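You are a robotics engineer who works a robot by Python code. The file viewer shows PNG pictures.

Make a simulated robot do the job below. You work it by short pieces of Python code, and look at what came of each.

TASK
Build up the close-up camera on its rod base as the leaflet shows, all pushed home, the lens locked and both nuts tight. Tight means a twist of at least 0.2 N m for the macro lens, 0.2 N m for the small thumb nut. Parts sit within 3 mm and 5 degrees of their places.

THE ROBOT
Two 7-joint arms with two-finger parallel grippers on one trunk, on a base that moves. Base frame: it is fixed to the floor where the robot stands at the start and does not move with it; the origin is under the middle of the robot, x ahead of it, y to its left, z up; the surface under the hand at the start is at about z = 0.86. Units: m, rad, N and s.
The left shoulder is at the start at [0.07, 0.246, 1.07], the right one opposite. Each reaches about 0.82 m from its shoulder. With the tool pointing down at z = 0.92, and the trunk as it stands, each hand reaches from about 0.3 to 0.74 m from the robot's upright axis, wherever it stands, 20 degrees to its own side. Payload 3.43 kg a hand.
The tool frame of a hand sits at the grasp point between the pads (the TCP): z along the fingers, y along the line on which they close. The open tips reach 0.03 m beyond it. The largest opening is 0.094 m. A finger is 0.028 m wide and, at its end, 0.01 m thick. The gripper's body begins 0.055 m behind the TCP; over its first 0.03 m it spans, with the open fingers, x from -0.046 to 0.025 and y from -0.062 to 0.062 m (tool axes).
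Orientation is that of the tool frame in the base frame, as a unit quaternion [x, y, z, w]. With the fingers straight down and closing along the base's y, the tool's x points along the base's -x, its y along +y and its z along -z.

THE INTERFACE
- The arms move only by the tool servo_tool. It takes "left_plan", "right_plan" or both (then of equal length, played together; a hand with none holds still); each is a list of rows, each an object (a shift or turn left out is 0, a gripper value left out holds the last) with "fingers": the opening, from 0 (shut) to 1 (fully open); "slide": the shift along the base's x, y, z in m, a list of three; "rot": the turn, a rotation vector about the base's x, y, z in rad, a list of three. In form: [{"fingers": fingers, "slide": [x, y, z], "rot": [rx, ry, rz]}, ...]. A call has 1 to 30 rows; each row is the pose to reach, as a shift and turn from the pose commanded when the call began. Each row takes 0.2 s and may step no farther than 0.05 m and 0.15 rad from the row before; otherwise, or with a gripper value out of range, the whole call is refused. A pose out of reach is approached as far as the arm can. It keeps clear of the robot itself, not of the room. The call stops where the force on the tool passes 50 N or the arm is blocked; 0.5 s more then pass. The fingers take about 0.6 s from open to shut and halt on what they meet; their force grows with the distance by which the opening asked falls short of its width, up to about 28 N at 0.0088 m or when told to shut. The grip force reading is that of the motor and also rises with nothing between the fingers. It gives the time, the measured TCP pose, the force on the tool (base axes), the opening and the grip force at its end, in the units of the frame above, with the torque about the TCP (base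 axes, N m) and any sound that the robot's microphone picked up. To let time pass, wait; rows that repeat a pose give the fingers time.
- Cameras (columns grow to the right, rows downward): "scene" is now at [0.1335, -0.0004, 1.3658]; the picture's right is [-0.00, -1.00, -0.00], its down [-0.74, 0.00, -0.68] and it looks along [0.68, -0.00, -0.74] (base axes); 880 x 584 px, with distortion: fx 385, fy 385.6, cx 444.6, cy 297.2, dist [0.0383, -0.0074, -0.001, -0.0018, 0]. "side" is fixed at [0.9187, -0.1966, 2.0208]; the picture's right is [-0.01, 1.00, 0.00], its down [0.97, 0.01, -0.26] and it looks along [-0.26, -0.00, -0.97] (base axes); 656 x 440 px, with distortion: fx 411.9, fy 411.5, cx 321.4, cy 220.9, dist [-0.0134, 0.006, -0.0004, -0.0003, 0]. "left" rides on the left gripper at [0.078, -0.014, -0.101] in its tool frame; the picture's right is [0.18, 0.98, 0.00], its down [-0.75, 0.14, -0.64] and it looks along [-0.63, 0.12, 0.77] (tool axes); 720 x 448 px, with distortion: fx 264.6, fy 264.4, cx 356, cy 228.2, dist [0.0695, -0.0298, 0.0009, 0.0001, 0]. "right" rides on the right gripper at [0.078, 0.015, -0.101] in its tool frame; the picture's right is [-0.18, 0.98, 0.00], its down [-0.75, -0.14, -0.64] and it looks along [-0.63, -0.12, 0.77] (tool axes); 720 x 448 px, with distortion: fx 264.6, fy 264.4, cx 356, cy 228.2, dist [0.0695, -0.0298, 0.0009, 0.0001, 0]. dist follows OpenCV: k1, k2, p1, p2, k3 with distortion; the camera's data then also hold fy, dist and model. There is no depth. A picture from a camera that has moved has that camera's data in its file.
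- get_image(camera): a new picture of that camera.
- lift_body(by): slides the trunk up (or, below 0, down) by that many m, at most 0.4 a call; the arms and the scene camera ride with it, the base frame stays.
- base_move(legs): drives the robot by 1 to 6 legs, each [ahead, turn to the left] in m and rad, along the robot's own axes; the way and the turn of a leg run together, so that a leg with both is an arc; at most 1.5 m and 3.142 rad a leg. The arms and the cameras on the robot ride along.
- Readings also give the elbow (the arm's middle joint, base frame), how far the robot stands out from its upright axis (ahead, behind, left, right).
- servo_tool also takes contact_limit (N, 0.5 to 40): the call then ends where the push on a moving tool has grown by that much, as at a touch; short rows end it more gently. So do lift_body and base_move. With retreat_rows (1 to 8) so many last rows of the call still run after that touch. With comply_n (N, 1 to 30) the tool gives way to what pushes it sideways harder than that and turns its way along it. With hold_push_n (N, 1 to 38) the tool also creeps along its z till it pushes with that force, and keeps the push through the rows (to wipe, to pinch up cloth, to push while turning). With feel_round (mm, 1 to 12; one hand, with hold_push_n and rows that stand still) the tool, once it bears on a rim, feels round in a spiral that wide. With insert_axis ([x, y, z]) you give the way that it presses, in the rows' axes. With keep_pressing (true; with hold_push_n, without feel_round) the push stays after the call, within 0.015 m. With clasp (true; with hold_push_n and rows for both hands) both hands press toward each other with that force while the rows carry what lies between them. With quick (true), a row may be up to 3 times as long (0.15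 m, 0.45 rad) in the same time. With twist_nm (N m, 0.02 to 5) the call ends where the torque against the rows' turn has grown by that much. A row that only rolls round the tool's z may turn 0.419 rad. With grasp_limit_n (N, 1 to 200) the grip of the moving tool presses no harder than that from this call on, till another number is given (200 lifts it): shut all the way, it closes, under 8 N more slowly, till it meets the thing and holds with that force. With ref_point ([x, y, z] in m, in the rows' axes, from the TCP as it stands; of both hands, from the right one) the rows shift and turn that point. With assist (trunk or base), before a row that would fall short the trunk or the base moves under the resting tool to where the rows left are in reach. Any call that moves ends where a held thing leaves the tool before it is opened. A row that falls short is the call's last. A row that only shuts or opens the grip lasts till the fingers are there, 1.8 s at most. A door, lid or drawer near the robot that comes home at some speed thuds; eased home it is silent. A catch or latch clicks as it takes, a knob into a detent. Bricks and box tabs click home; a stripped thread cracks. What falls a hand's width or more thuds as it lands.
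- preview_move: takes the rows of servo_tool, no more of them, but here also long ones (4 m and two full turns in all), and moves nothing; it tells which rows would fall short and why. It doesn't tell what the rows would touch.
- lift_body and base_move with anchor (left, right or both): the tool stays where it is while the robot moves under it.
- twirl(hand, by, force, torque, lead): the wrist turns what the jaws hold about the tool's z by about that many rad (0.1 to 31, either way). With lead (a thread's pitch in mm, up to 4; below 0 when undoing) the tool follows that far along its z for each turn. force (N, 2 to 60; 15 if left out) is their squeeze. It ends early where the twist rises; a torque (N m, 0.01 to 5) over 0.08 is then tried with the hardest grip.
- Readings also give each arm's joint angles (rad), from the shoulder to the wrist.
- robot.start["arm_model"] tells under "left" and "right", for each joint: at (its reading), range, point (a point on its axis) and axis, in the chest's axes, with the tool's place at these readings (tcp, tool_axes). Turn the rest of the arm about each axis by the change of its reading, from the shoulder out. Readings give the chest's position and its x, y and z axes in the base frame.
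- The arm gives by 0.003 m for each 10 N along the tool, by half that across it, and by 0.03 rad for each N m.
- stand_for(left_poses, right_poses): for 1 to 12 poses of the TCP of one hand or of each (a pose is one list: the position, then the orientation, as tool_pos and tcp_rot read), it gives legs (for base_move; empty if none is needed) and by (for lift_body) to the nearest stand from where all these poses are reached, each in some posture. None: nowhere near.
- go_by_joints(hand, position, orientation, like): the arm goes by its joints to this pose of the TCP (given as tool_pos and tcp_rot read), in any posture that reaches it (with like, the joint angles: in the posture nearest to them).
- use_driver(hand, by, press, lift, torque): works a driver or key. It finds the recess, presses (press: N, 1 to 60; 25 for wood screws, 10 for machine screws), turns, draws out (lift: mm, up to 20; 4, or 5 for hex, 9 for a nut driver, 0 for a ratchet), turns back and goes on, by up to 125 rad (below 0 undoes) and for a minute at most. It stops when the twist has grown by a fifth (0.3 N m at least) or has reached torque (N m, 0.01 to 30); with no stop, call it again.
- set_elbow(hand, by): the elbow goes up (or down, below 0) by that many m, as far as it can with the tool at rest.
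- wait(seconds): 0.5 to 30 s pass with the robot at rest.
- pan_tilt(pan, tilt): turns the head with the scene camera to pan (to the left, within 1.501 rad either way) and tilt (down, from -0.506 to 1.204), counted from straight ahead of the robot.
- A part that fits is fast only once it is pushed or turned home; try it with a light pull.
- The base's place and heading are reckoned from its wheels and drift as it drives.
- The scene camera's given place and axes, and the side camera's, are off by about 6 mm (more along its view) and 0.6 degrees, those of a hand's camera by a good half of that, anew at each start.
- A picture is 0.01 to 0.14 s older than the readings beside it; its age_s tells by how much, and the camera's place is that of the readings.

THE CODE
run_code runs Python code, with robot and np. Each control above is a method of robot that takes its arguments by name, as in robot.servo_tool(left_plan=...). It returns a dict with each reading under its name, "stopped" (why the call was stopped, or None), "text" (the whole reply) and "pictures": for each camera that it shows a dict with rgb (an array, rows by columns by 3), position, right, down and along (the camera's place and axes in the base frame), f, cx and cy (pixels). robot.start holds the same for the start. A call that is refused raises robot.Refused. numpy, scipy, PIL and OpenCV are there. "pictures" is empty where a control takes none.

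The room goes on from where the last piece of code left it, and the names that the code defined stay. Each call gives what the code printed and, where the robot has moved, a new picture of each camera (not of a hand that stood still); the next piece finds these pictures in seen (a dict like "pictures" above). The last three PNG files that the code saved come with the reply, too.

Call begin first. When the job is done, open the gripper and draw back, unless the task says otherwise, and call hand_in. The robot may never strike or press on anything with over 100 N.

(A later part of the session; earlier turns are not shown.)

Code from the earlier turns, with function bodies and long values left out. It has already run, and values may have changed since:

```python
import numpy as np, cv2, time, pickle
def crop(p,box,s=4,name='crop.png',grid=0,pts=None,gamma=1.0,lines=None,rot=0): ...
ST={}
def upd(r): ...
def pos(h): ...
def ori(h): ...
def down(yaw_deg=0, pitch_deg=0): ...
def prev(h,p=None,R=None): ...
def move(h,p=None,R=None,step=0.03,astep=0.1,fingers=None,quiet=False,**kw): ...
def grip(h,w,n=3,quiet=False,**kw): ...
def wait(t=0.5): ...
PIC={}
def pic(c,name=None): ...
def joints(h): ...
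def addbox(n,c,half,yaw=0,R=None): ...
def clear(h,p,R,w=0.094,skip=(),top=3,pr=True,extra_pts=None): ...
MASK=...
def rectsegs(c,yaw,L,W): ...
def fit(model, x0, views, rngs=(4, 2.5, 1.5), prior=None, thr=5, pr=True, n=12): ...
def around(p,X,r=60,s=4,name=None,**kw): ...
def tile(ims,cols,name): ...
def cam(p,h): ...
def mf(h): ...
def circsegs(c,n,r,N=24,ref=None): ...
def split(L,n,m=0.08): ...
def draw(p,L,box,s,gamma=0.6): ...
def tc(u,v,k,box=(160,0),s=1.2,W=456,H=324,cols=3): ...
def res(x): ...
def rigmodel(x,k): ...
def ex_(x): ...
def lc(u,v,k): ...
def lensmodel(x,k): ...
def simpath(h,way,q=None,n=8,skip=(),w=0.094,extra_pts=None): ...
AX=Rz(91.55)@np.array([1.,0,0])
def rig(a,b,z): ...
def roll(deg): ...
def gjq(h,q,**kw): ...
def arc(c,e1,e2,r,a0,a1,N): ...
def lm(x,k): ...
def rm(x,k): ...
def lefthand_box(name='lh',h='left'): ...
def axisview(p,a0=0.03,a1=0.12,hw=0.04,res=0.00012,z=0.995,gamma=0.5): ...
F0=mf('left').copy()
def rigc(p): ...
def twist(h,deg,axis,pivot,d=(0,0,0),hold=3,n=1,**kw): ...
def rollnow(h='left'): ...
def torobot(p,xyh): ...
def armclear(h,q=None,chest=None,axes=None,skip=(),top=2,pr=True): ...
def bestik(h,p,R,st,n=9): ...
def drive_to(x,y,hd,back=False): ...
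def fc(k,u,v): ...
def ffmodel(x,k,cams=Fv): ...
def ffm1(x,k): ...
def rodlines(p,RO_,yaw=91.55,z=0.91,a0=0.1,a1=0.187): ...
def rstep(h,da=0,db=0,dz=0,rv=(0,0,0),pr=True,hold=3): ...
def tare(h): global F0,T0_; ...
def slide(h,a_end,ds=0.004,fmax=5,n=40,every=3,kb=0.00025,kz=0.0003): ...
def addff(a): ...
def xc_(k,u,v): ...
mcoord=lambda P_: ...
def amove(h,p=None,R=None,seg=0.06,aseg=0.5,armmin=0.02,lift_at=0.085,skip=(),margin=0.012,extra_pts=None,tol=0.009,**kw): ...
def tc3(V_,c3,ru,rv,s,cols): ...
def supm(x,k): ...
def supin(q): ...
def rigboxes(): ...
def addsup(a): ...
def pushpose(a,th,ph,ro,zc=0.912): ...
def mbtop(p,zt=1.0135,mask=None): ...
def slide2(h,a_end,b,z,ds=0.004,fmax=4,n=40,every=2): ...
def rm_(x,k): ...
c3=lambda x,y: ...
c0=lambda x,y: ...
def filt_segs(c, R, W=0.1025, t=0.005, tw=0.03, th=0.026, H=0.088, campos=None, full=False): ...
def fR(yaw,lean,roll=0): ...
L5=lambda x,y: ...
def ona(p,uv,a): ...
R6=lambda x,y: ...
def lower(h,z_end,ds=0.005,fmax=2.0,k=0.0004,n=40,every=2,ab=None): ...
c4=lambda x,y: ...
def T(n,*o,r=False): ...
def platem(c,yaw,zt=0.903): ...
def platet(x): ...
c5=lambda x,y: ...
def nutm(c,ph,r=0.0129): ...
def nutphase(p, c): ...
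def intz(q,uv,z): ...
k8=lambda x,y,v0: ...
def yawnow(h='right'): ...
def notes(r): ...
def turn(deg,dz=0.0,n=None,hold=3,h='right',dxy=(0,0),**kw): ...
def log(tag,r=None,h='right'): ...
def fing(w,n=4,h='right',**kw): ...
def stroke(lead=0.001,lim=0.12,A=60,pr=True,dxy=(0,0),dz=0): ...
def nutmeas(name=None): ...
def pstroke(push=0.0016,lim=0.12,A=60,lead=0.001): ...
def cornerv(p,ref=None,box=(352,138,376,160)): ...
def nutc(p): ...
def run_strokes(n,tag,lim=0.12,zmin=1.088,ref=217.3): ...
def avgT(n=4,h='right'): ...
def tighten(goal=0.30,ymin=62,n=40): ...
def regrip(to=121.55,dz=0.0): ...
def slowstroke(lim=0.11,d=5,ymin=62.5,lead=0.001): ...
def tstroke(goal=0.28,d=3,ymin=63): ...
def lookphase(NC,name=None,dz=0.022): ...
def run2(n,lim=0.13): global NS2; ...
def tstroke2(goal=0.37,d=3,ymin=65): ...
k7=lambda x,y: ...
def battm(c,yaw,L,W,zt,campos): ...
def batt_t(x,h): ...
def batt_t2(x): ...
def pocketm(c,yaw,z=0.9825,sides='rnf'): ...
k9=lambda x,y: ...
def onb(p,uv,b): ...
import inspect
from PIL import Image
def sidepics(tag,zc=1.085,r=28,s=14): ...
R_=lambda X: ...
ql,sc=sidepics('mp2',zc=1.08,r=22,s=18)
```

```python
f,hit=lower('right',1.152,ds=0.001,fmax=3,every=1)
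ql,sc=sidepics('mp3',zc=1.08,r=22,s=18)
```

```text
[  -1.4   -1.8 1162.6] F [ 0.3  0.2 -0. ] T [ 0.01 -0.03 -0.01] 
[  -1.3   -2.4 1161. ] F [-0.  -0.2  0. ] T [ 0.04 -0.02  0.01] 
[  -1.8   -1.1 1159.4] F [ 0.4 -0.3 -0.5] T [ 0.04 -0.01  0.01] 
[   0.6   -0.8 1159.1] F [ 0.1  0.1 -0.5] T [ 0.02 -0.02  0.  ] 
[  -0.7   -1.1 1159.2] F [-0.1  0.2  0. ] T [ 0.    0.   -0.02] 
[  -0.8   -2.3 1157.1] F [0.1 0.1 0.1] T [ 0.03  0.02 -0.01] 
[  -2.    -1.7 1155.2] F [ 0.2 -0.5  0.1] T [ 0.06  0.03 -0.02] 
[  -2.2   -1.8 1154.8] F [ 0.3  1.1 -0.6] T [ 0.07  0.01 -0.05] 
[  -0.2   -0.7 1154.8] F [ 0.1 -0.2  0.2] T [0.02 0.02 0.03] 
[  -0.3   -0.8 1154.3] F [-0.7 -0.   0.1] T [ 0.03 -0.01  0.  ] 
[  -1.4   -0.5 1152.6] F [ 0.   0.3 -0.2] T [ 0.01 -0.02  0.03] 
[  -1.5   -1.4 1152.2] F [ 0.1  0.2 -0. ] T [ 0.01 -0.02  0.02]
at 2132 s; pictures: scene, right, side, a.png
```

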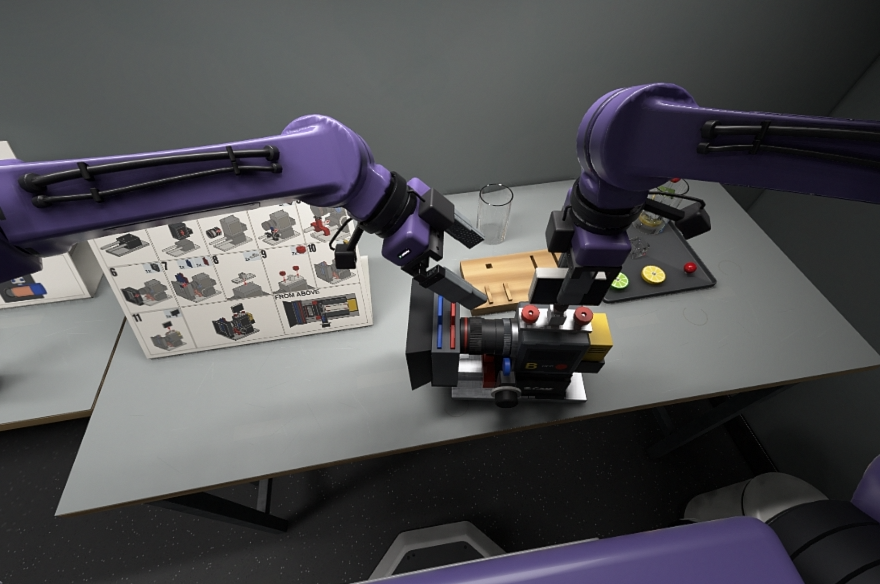

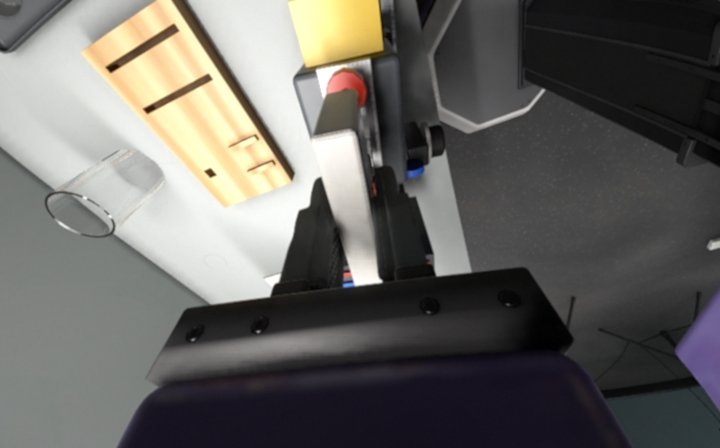

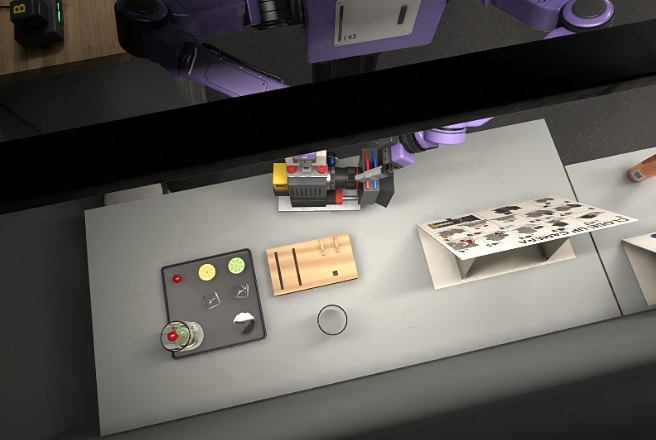

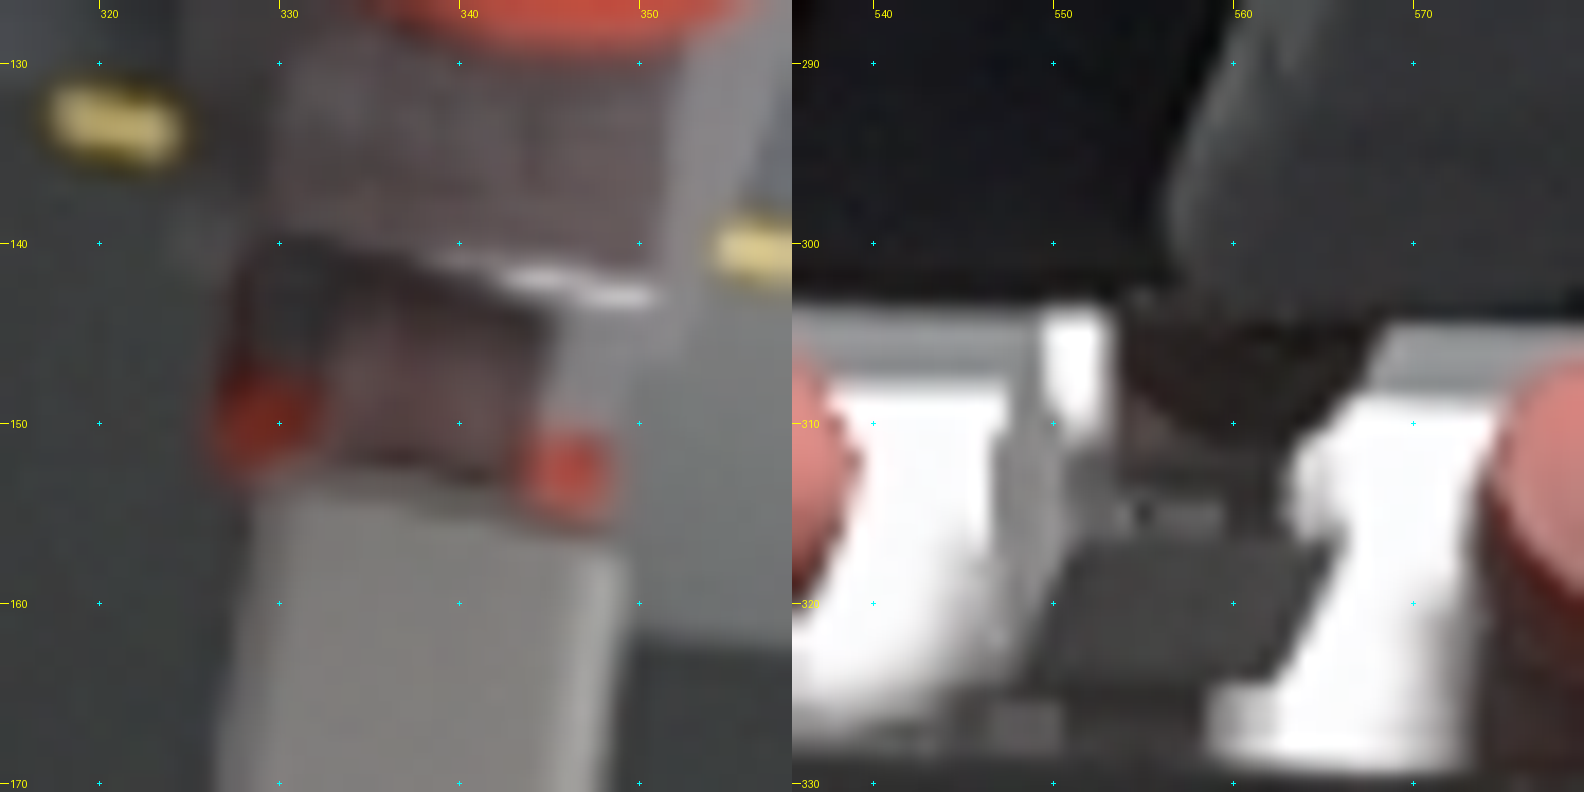

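```python
f,hit=lower('right',1.133,ds=0.001,fmax=6,every=1,k=0.0002)
ql,sc=sidepics('mp4',zc=1.08,r=22,s=18)
```

```text
[  -0.1   -2.6 1151.2] F [ 0.6  0.  -0.1] T [-0.   -0.01  0.  ] 
[  -0.4   -2.4 1150.3] F [0.5 0.7 0.3] T [0.07 0.01 0.  ] 
[  -2.2   -1.  1147.8] F [ 0.1  0.4 -0.1] T [0.07 0.   0.01] 
[  -1.5   -1.  1147.2] F [ 0.6  0.2 -0.4] T [ 0.04 -0.02  0.01] 
[  -1.5   -1.3 1146.7] F [0.3 0.4 0. ] T [ 0.04 -0.02 -0.02] 
[  -2.1   -0.7 1144.8] F [0.2 0.2 0.1] T [ 0.03 -0.02  0.02] 
[  -1.4   -1.3 1144.3] F [ 0.2 -0.  -0.1] T [0.08 0.   0.  ] 
[  -2.5   -1.1 1144.1] F [ 0.3  0.5 -0.1] T [ 0.05  0.01 -0.02] 
[  -2.3   -0.7 1142.6] F [ 0.2  0.4 -0.3] T [ 0.04 -0.02 -0.04] 
[  -1.3   -0.9 1142. ] F [0.4 0.5 0.1] T [ 0.04 -0.03  0.  ] 
[  -1.4   -1.7 1140.9] F [0.4 0.6 0.2] T [ 0.03 -0.02 -0.04] 
[ 0.5257 -0.2313  1.1405] F [0.6 0.3 2. ] T [-0.01, -0.16, 0.19] 0.022 heard: snap
[  -1.1   -1.2 1140.5] F [ 0.4 -0.5  3.2] T [-0.13  0.02  0.19] 
[  -1.1   -1.2 1140.5] F [0.5 0.3 4.6] T [-0.11  0.01  0.22] 
[  -1.1   -1.2 1140.5] F [-0.1  0.   6.5] T [-0.13  0.01  0.17] 
force [-0.1  0.   6.5] [-0.0011 -0.0012  1.1405]
at 2142 s; pictures: scene, right, side, a.png
```

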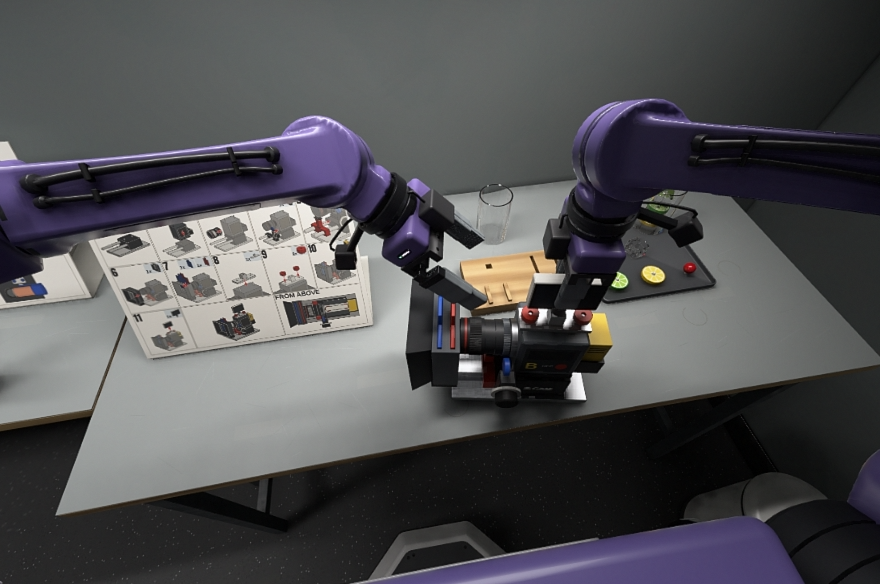

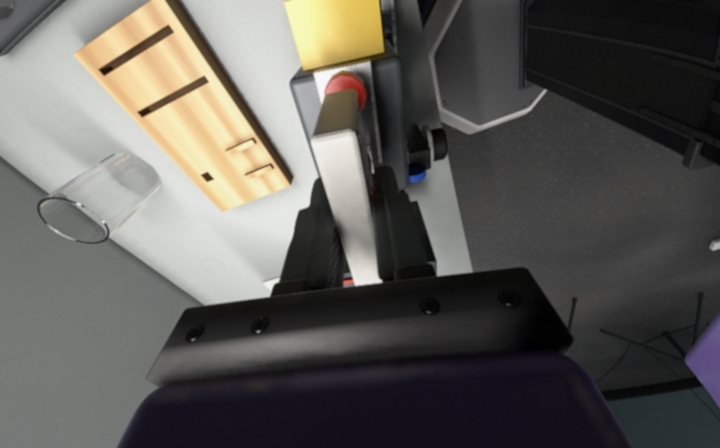

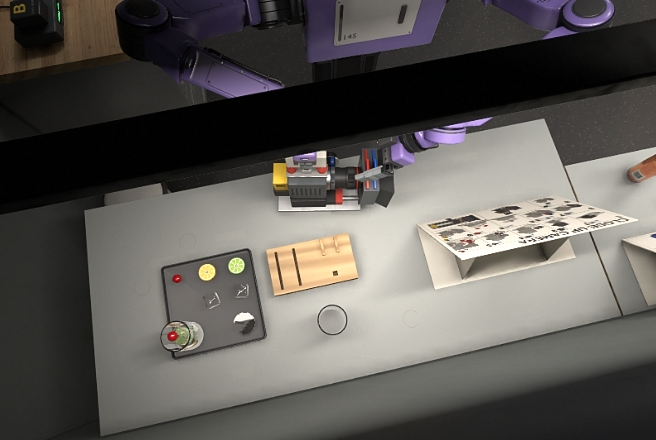

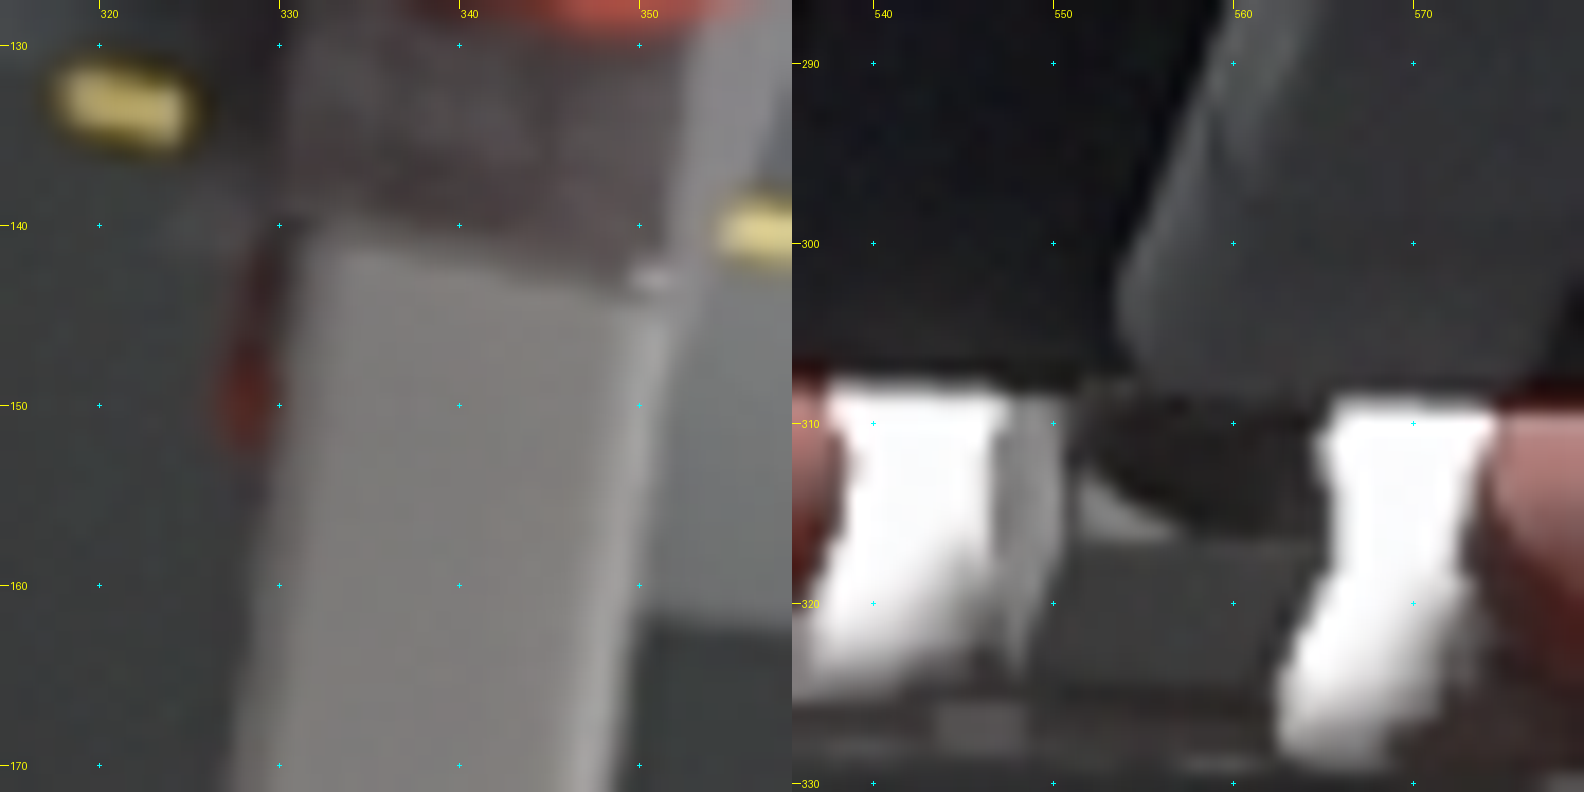

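```python
for i in range(3):
    f=rstep('right',0,0,-0.001,hold=2)
    if f[2]>10: break
for i in range(10):
    f=rstep('right',0,0,0.001,hold=2)
    if f[2]<-3: break
for i in range(4):
    f=rstep('right',0,0,-0.001,hold=2)
    if f[2]>0.5: break
print(type(notes))
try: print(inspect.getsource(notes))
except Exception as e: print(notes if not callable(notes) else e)
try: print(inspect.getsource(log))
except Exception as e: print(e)
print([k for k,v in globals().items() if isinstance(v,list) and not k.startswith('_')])
```

```text
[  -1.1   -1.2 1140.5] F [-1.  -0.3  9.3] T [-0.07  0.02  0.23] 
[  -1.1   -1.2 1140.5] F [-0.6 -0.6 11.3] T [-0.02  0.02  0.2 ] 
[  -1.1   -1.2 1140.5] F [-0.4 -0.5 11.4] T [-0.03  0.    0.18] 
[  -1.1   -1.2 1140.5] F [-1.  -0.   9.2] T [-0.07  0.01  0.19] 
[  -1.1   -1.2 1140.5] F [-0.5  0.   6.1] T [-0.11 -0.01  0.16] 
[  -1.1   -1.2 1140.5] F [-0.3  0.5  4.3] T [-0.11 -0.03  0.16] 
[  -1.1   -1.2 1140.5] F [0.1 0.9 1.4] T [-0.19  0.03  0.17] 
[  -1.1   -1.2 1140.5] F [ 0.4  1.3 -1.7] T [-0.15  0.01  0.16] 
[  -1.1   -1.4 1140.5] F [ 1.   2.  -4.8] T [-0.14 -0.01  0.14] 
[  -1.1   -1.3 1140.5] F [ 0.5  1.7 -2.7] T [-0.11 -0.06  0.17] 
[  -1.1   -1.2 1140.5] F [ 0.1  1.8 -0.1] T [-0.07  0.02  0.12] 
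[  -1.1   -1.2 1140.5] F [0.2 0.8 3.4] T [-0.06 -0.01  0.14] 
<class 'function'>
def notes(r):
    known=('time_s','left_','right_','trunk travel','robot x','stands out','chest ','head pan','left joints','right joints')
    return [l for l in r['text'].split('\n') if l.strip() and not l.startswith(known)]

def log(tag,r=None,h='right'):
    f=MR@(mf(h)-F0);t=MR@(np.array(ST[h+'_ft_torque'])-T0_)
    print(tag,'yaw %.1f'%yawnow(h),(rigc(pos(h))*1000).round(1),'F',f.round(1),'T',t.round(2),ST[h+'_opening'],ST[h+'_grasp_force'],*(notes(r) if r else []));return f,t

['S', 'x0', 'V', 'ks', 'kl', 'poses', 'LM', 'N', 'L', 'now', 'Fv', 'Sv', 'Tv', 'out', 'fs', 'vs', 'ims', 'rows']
at 2150 s; pictures: scene, side
```

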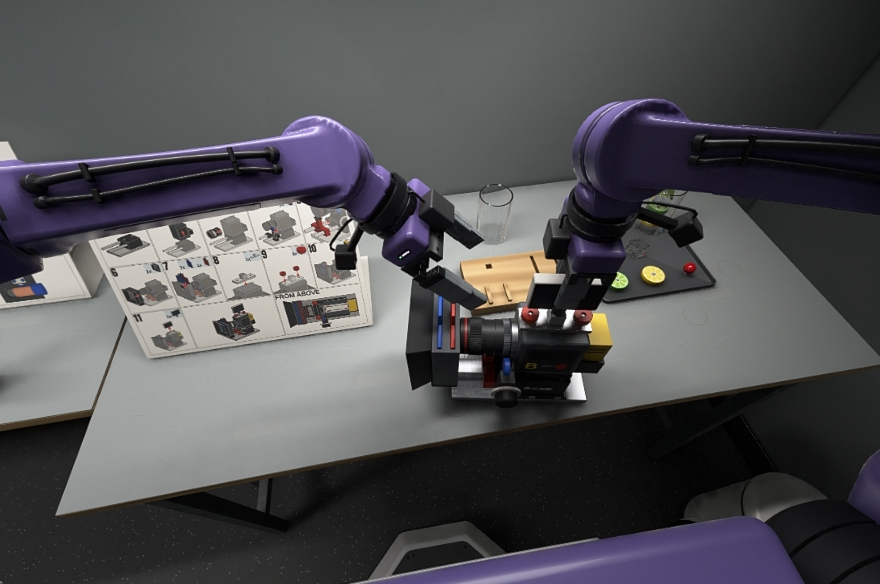

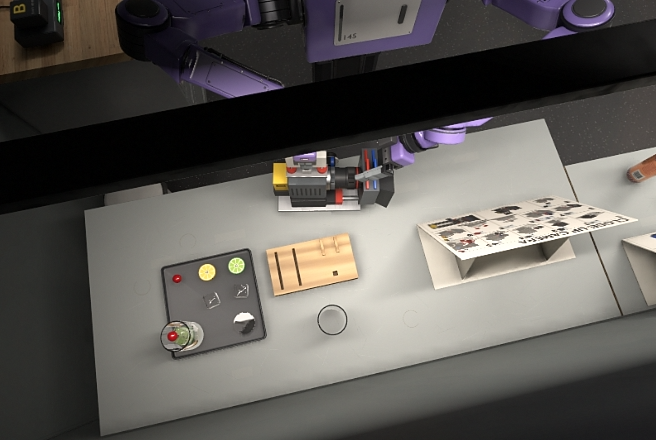

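```python
for i in range(12):
    f=rstep('right',0,0,-0.001,hold=2)
    if f[2]>22.5 or np.linalg.norm(f[:2])>5 or ST['stopped']: break
r=wait(1.0);print(notes(r),mf('right')-F0,rigc(pos('right')))
p=pic('right','mp5')
for i in range(14):
    f=rstep('right',0,0,0.001,hold=2,pr=(i%3==0))
    if f[2]<3.0: break
print(f,rigc(pos('right')))
pic('right','mp6')
tile([crop(PIC[k],(250,20,470,310),s=3,name=None,gamma=0.7) for k in ('mp5','mp6')],2,'a.png')
```

```text
[  -1.1   -1.2 1140.5] F [-0.   0.9  5.5] T [-0.02  0.05  0.12] 
[  -1.1   -1.2 1140.5] F [-0.4 -0.1  8.3] T [0.   0.03 0.1 ] 
[  -0.7   -0.1 1140.4] F [-0.7  0.  10.4] T [-0.01  0.07  0.15] 
[  -0.6   -0.1 1140.3] F [-1.2 -0.  12.7] T [0.04 0.01 0.15] 
[  -0.6   -0.1 1140.3] F [-1.7 -0.4 15.1] T [0.01 0.05 0.13] 
[  -0.6   -0.1 1140.3] F [-1.7 -0.5 16.5] T [0.08 0.12 0.13] 
[  -0.6   -0.1 1140.3] F [-2.  -0.6 20.3] T [0.07 0.06 0.12] 
[  -0.6   -0.1 1140.3] F [-2.  -0.5 20.7] T [0.12 0.1  0.13] 
[  -0.6   -0.1 1140.3] F [-2.5 -1.  22.8] T [0.13 0.07 0.13] 
[] [ 0.83 -2.29 22.12] [-0.0006 -0.0001  1.1403]
[  -0.6   -0.1 1140.3] F [-2.4 -0.5 22.4] T [0.15 0.03 0.11] 
[  -0.6   -0.1 1140.3] F [-1.7 -0.  15. ] T [0.01 0.05 0.09] 
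[  -0.6   -0.1 1140.3] F [-0.5  0.5  7.9] T [0.   0.   0.08] 
[0.2867 0.6125 2.99  ] [-0.0006 -0.0001  1.1403]
at 2164 s; pictures: scene, side, a.png
```

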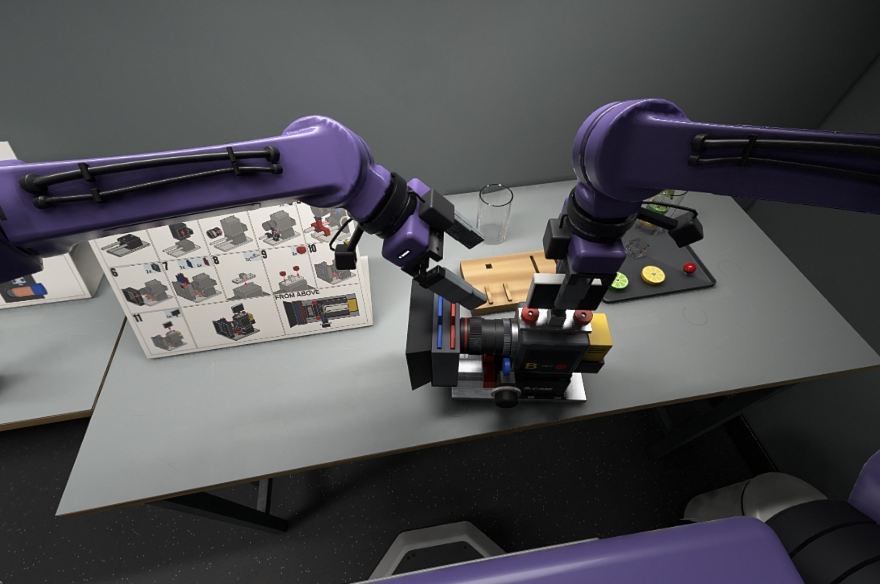

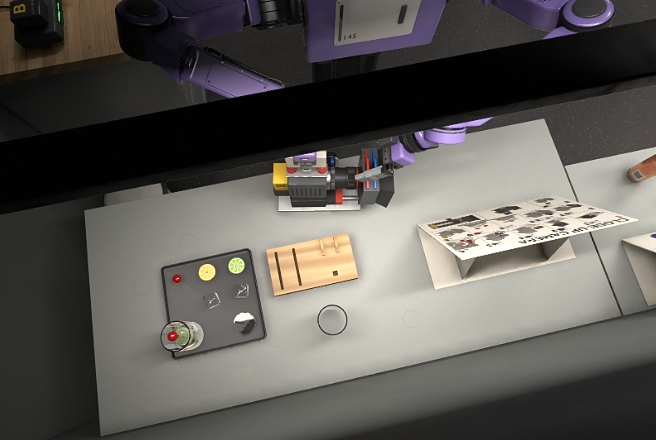

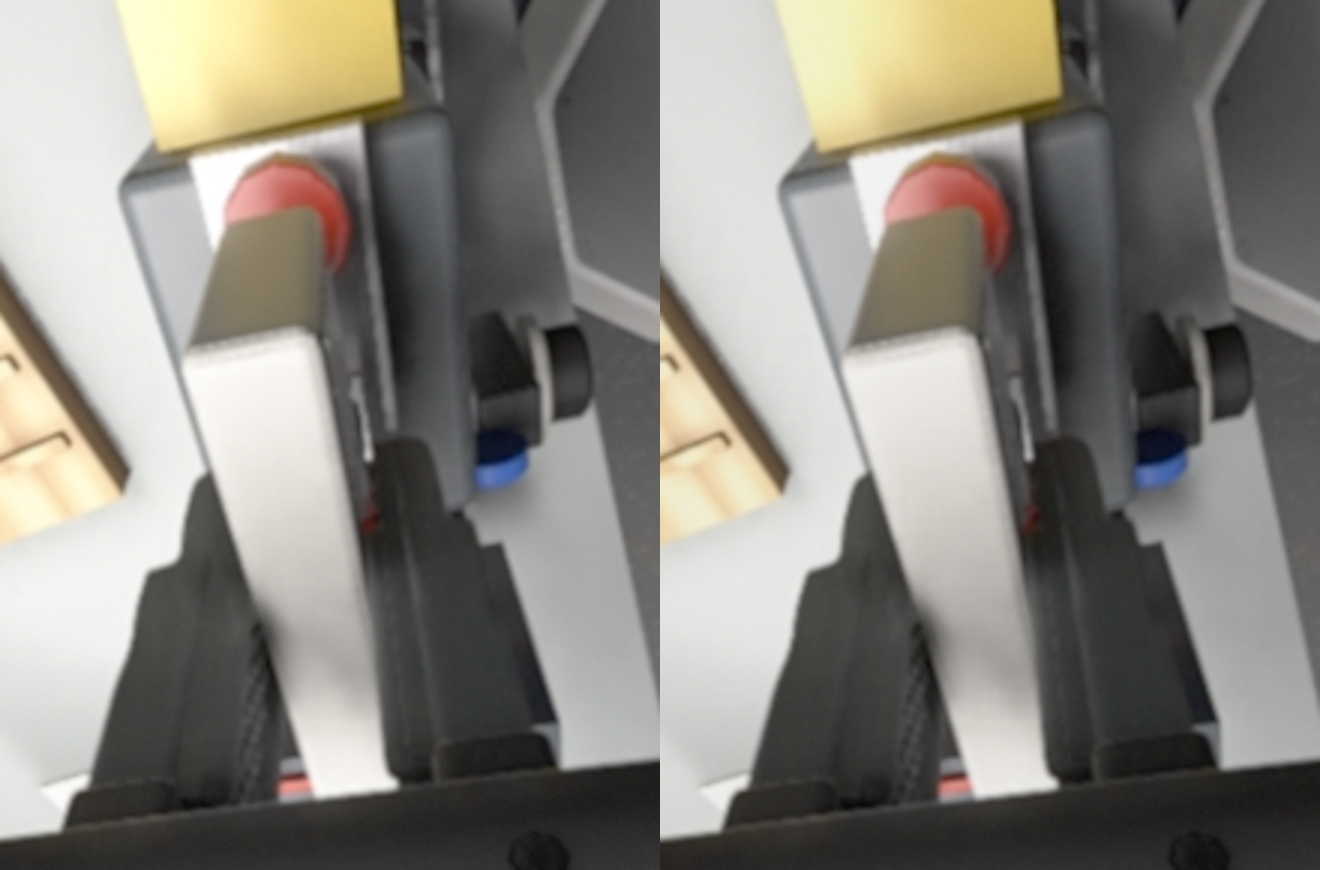

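```python
rows=[{'fingers':float(w/0.094)} for w in (0.012,0.016,0.019,0.022,0.026,0.031,0.038,0.046,0.05,0.05)]
r=upd(robot.servo_tool(right_plan=rows));print(notes(r),ST['right_opening']);wait(0.5);print(mf('right')-F0)
move('right',pos('right')+[0,0,0.085],step=0.015,quiet=True,contact_limit=4)
addbox('monitor',rig(-0.002,-0.001,1.112),(0.049,0.011,0.037),91)
wait(0.5)
p=pic('right','fin0');q=cam(p,'right')
MF=fit(lambda x,k:rectsegs(rig(x[0],x[1],x[2]),x[3],0.0961,x[4]),[-0.002,-0.001,1.1465,91,0.0172],[(q,MASK['right'])],prior=[1,1,0.002,100,1])
Image.fromarray(p['rgb']).resize((1440,896),Image.LANCZOS).save('r.png')
l=pic('left','fin0l');crop(l,(240,0,440,260),s=4,rot=180,gamma=0.7,name='a.png')
```

```text
[] 0.05
[-0.18  0.61  1.34]
fit [-0.001  -0.0011  1.1467 91.0054  0.0176] n 52 med px 0.08
at 2172 s; pictures: scene, right, side, r.png, a.png
```

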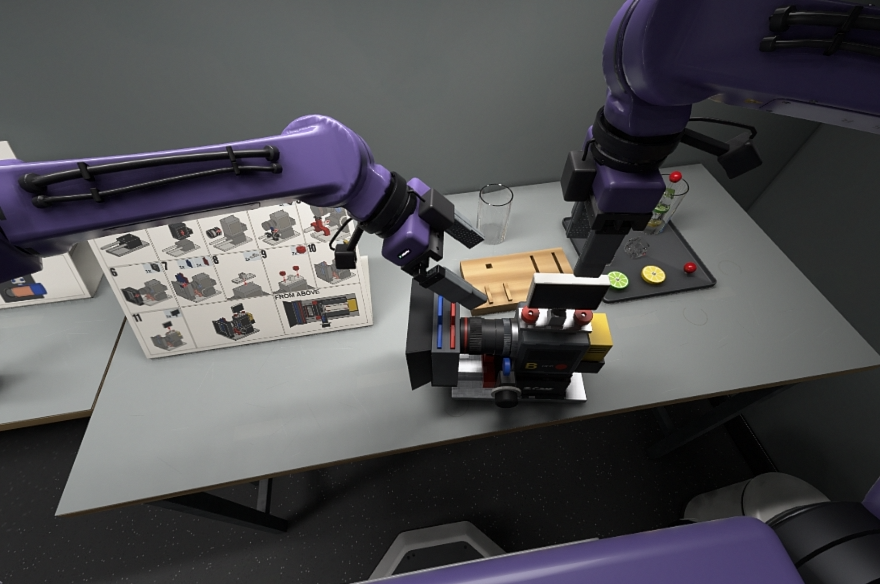

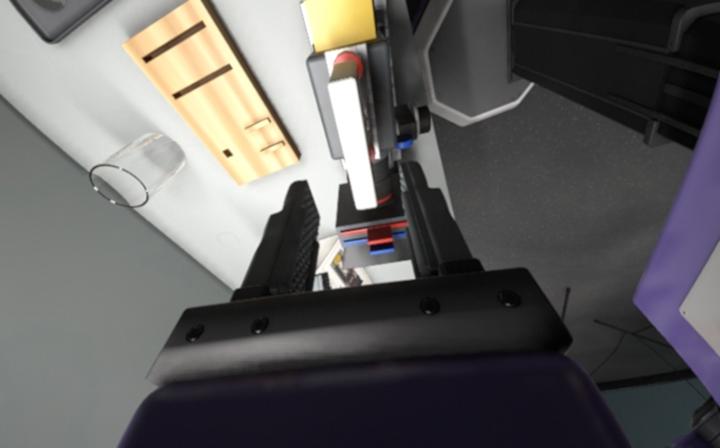

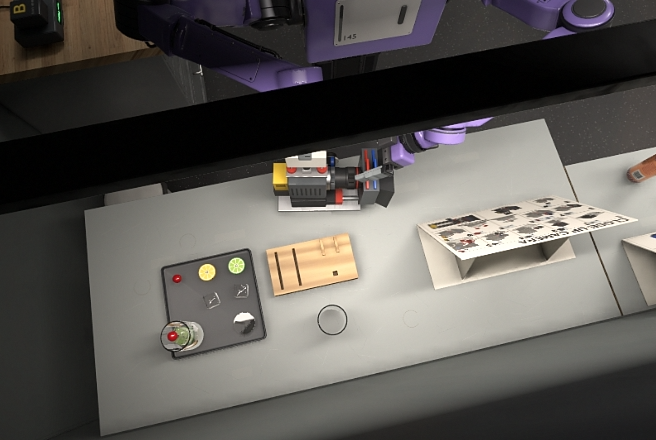

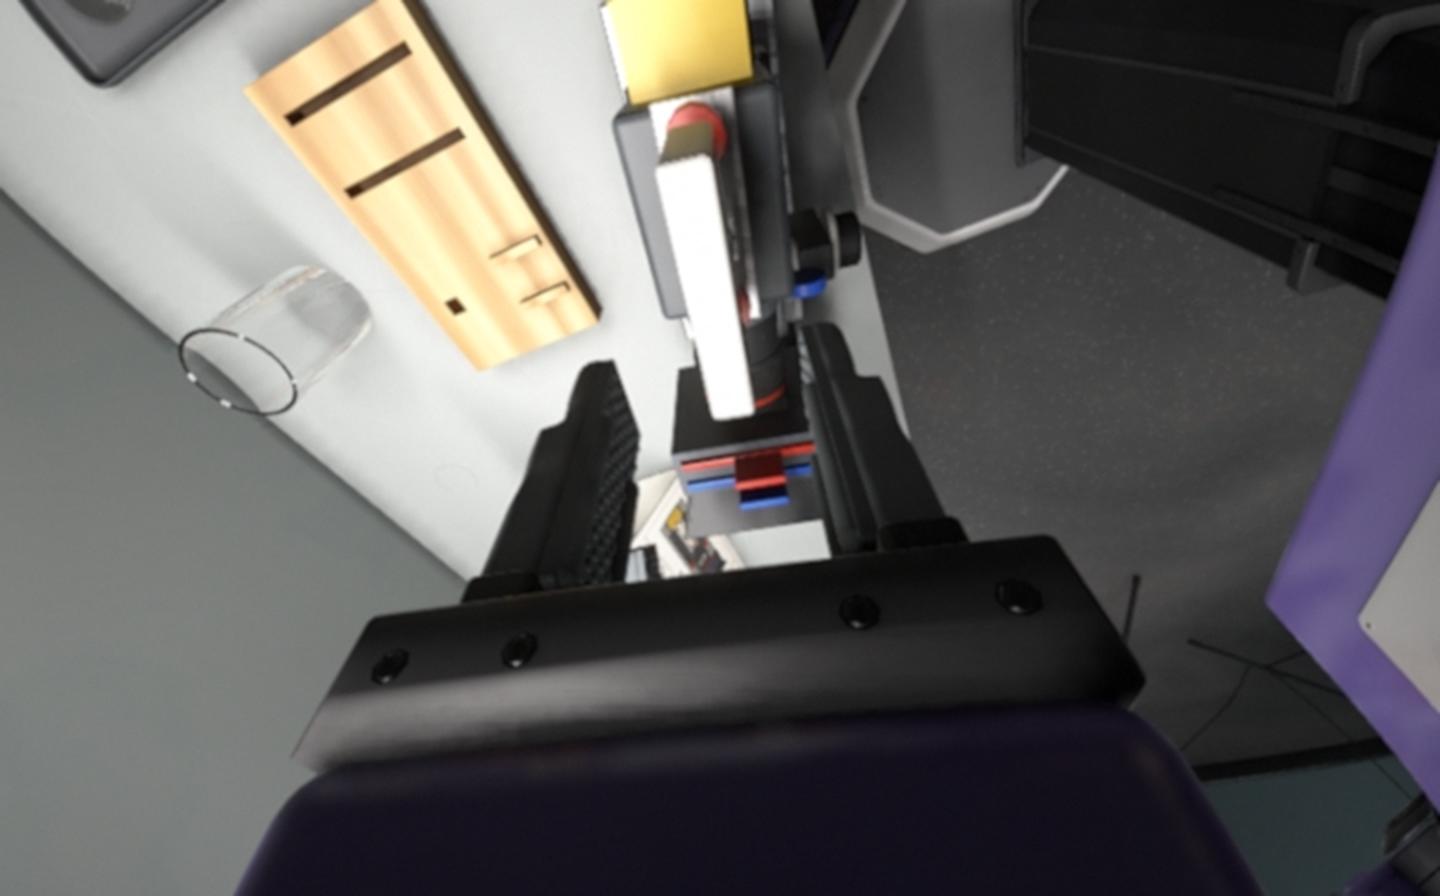

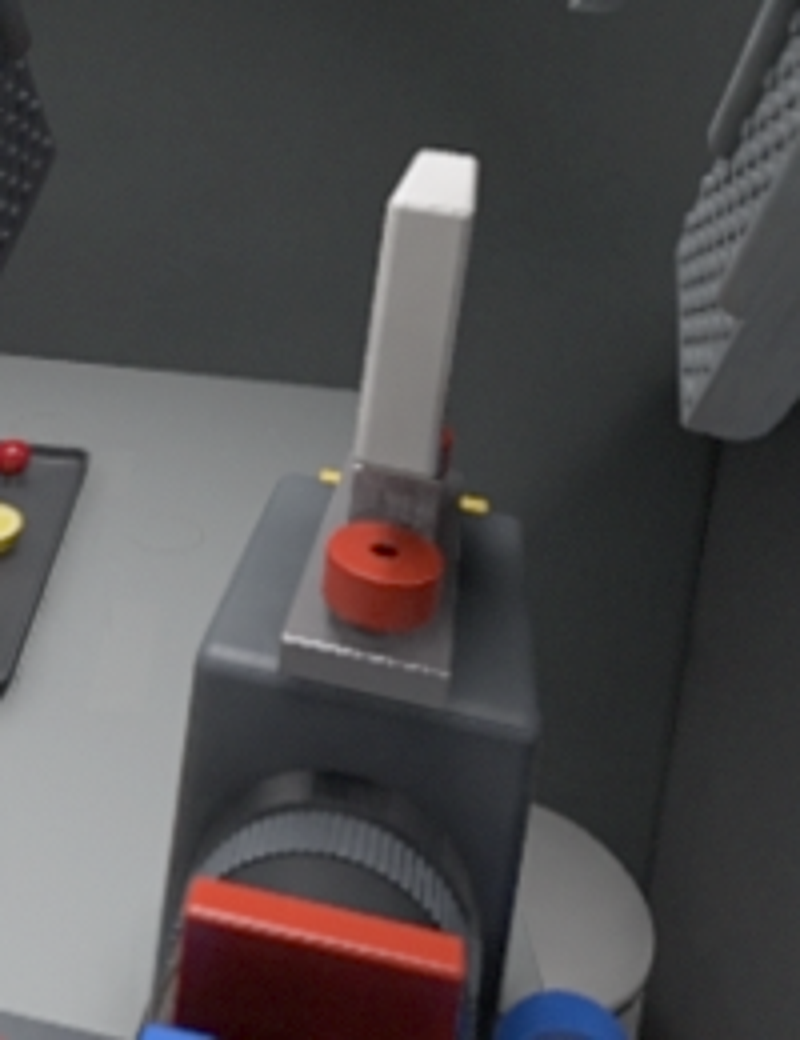

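```python
amove('right',np.array([0.50,-0.42,1.24]),down(80))
grip('right',0.09,quiet=True)
# left: camera above the gap between lens and matte box
amove('left',np.array([0.50,-0.05,1.21]),down(-60,20))
amove('left',np.array([0.55,-0.075,1.19]),down(0,0))
wait(0.5)
l=pic('left','ins0');ql=cam(l,'left')
print(rigc(ql['position']))
around(ql,rig(0.12,0,0.99),r=(130,100),s=5,gamma=0.55,name='a.png')
```

```text
[0.142  0.0473 1.286 ]
at 2186 s; pictures: scene, right, left, side, a.png
```

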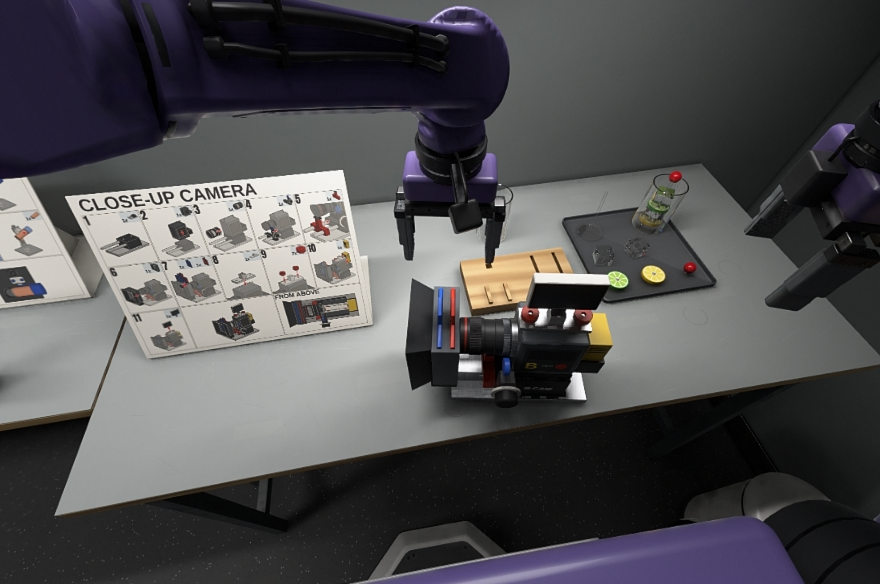

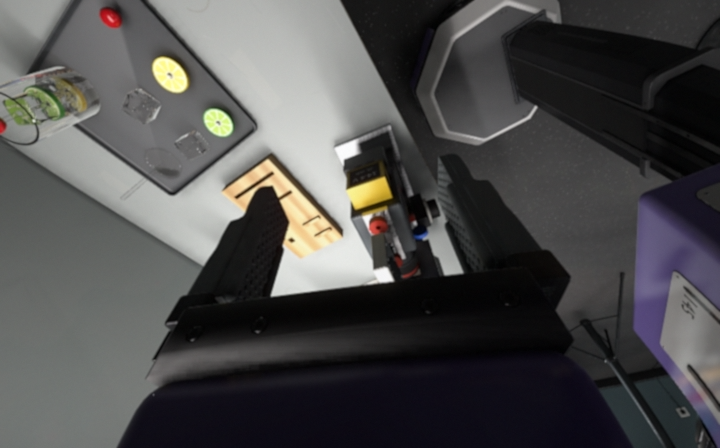

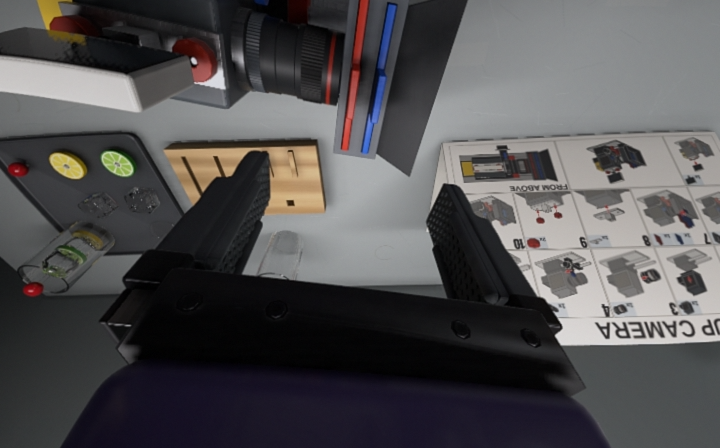

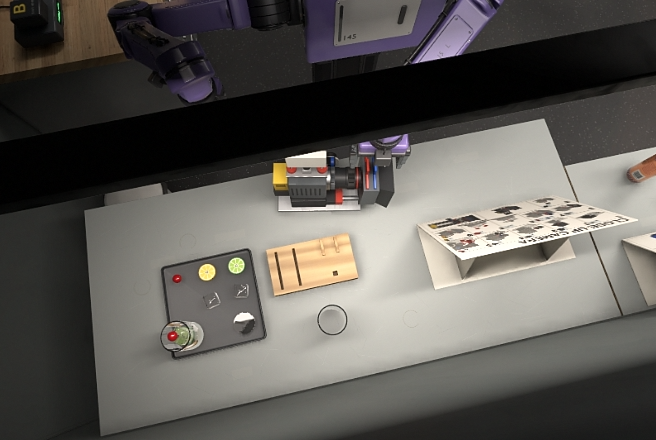

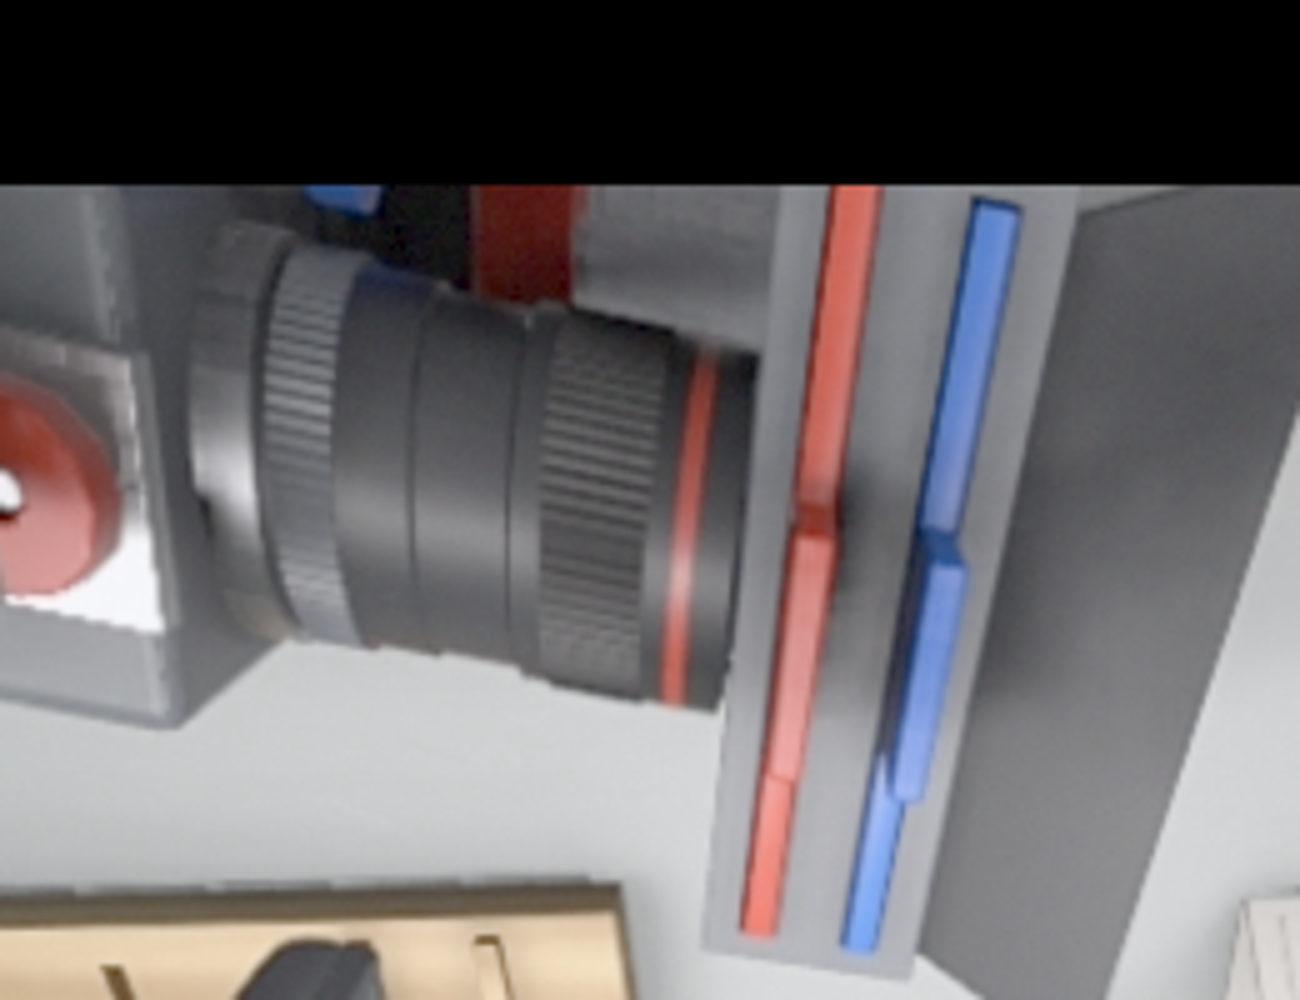

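```python
P1=np.array([0.40,-0.085,1.18]);P2=np.array([0.40,-0.085,1.04]);R1=down(1.5,15)
clear('left',P2,R1);prev('left',P2,R1)
simpath('left',[(P1,R1),(P2,R1)])
```

```text
clear [(0.0322, 'finger', 'matte'), (0.0452, 'finger', 'ffgear'), (0.0507, 'body', 'matte')]
preview every row is in reach
True [ 2.93  0.01  1.05  2.11 -0.27 -0.97  1.45] elb [0.18 0.15 1.53] (0.0484, 'finger', 'monitor')
True [ 2.84 -0.35  0.93  2.17 -0.52 -0.46  1.49] elb [0.22 0.06 1.5 ] (0.0322, 'finger', 'matte')
at 2186 s; pictures: scene, side
```

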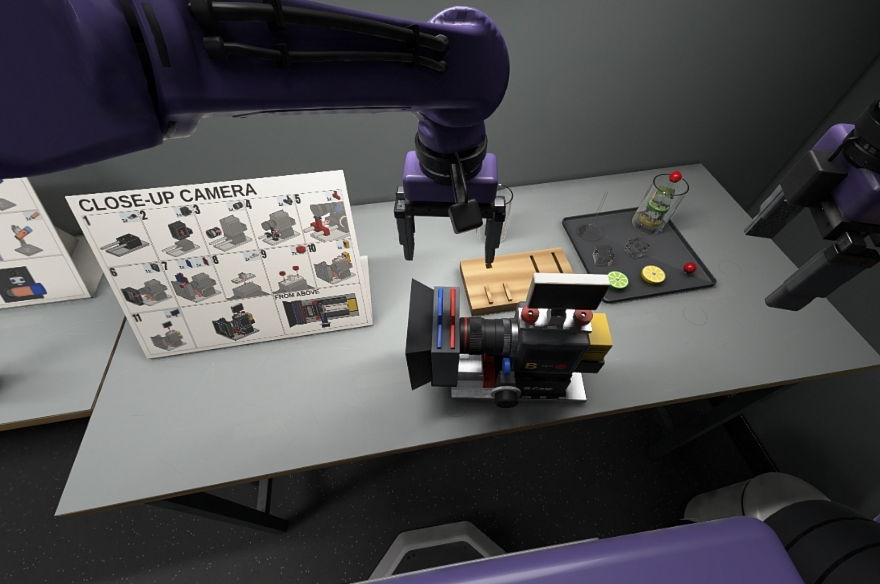

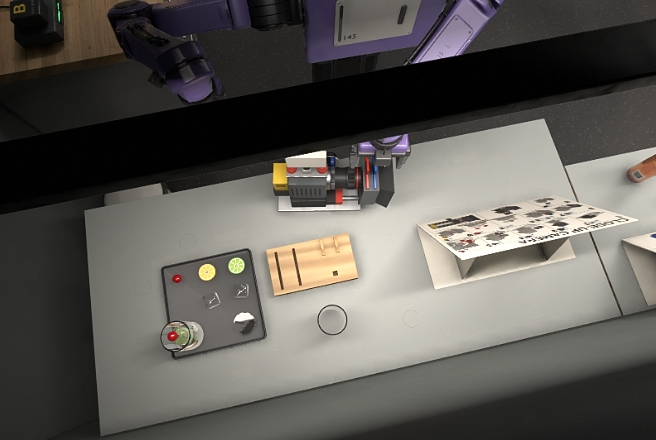

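```python
ims=[]
for k,(a,x,z) in enumerate([(0.138,0.47,1.16),(0.085,0.425,1.19)]):
    Rk=down(1.5,0)
    c=rig(a,0,0); pp=np.array([x,0,z]); 
    # choose y so that the camera lies in the plane a
    off=Rk.apply([0.078,-0.014,-0.101]); pp[1]=c[1]-((x+off[0]-c[0])*AX[0])/AX[1]-off[1]
    clear('left',pp,Rk)
    amove('left',pp,Rk);wait(0.5)
    l=pic('left','ins%d'%(k+1));ql=cam(l,'left');print(rigc(ql['position']));joints('left')
    ims.append(around(ql,rig(0.11,0.02,0.97),r=(80,80),s=6,gamma=0.5,rot=180))
tile(ims,2,'a.png')
```

```text
clear [(0.0508, 'finger', 'monitor'), (0.0601, 'finger', 'tabB'), (0.07, 'finger', 'matte')]
[0.1384 0.1303 1.2572]
left [2.69, -0.106, 0.871, 1.772, -0.002, -1.185, 1.171] elbow [0.2565, 0.1355, 1.4999] chest [0.086, -0.0978, 1.2539]
clear [(0.0742, 'finger', 'monitor'), (0.1012, 'finger', 'matte'), (0.1041, 'finger', 'tabB')]
[0.0852 0.1741 1.2884]
left [2.702, -0.12, 1.065, 1.733, 0.005, -1.306, 1.396] elbow [0.2513, 0.1249, 1.5068] chest [0.086, -0.0981, 1.2539]
at 2191 s; pictures: scene, left, side, a.png
```

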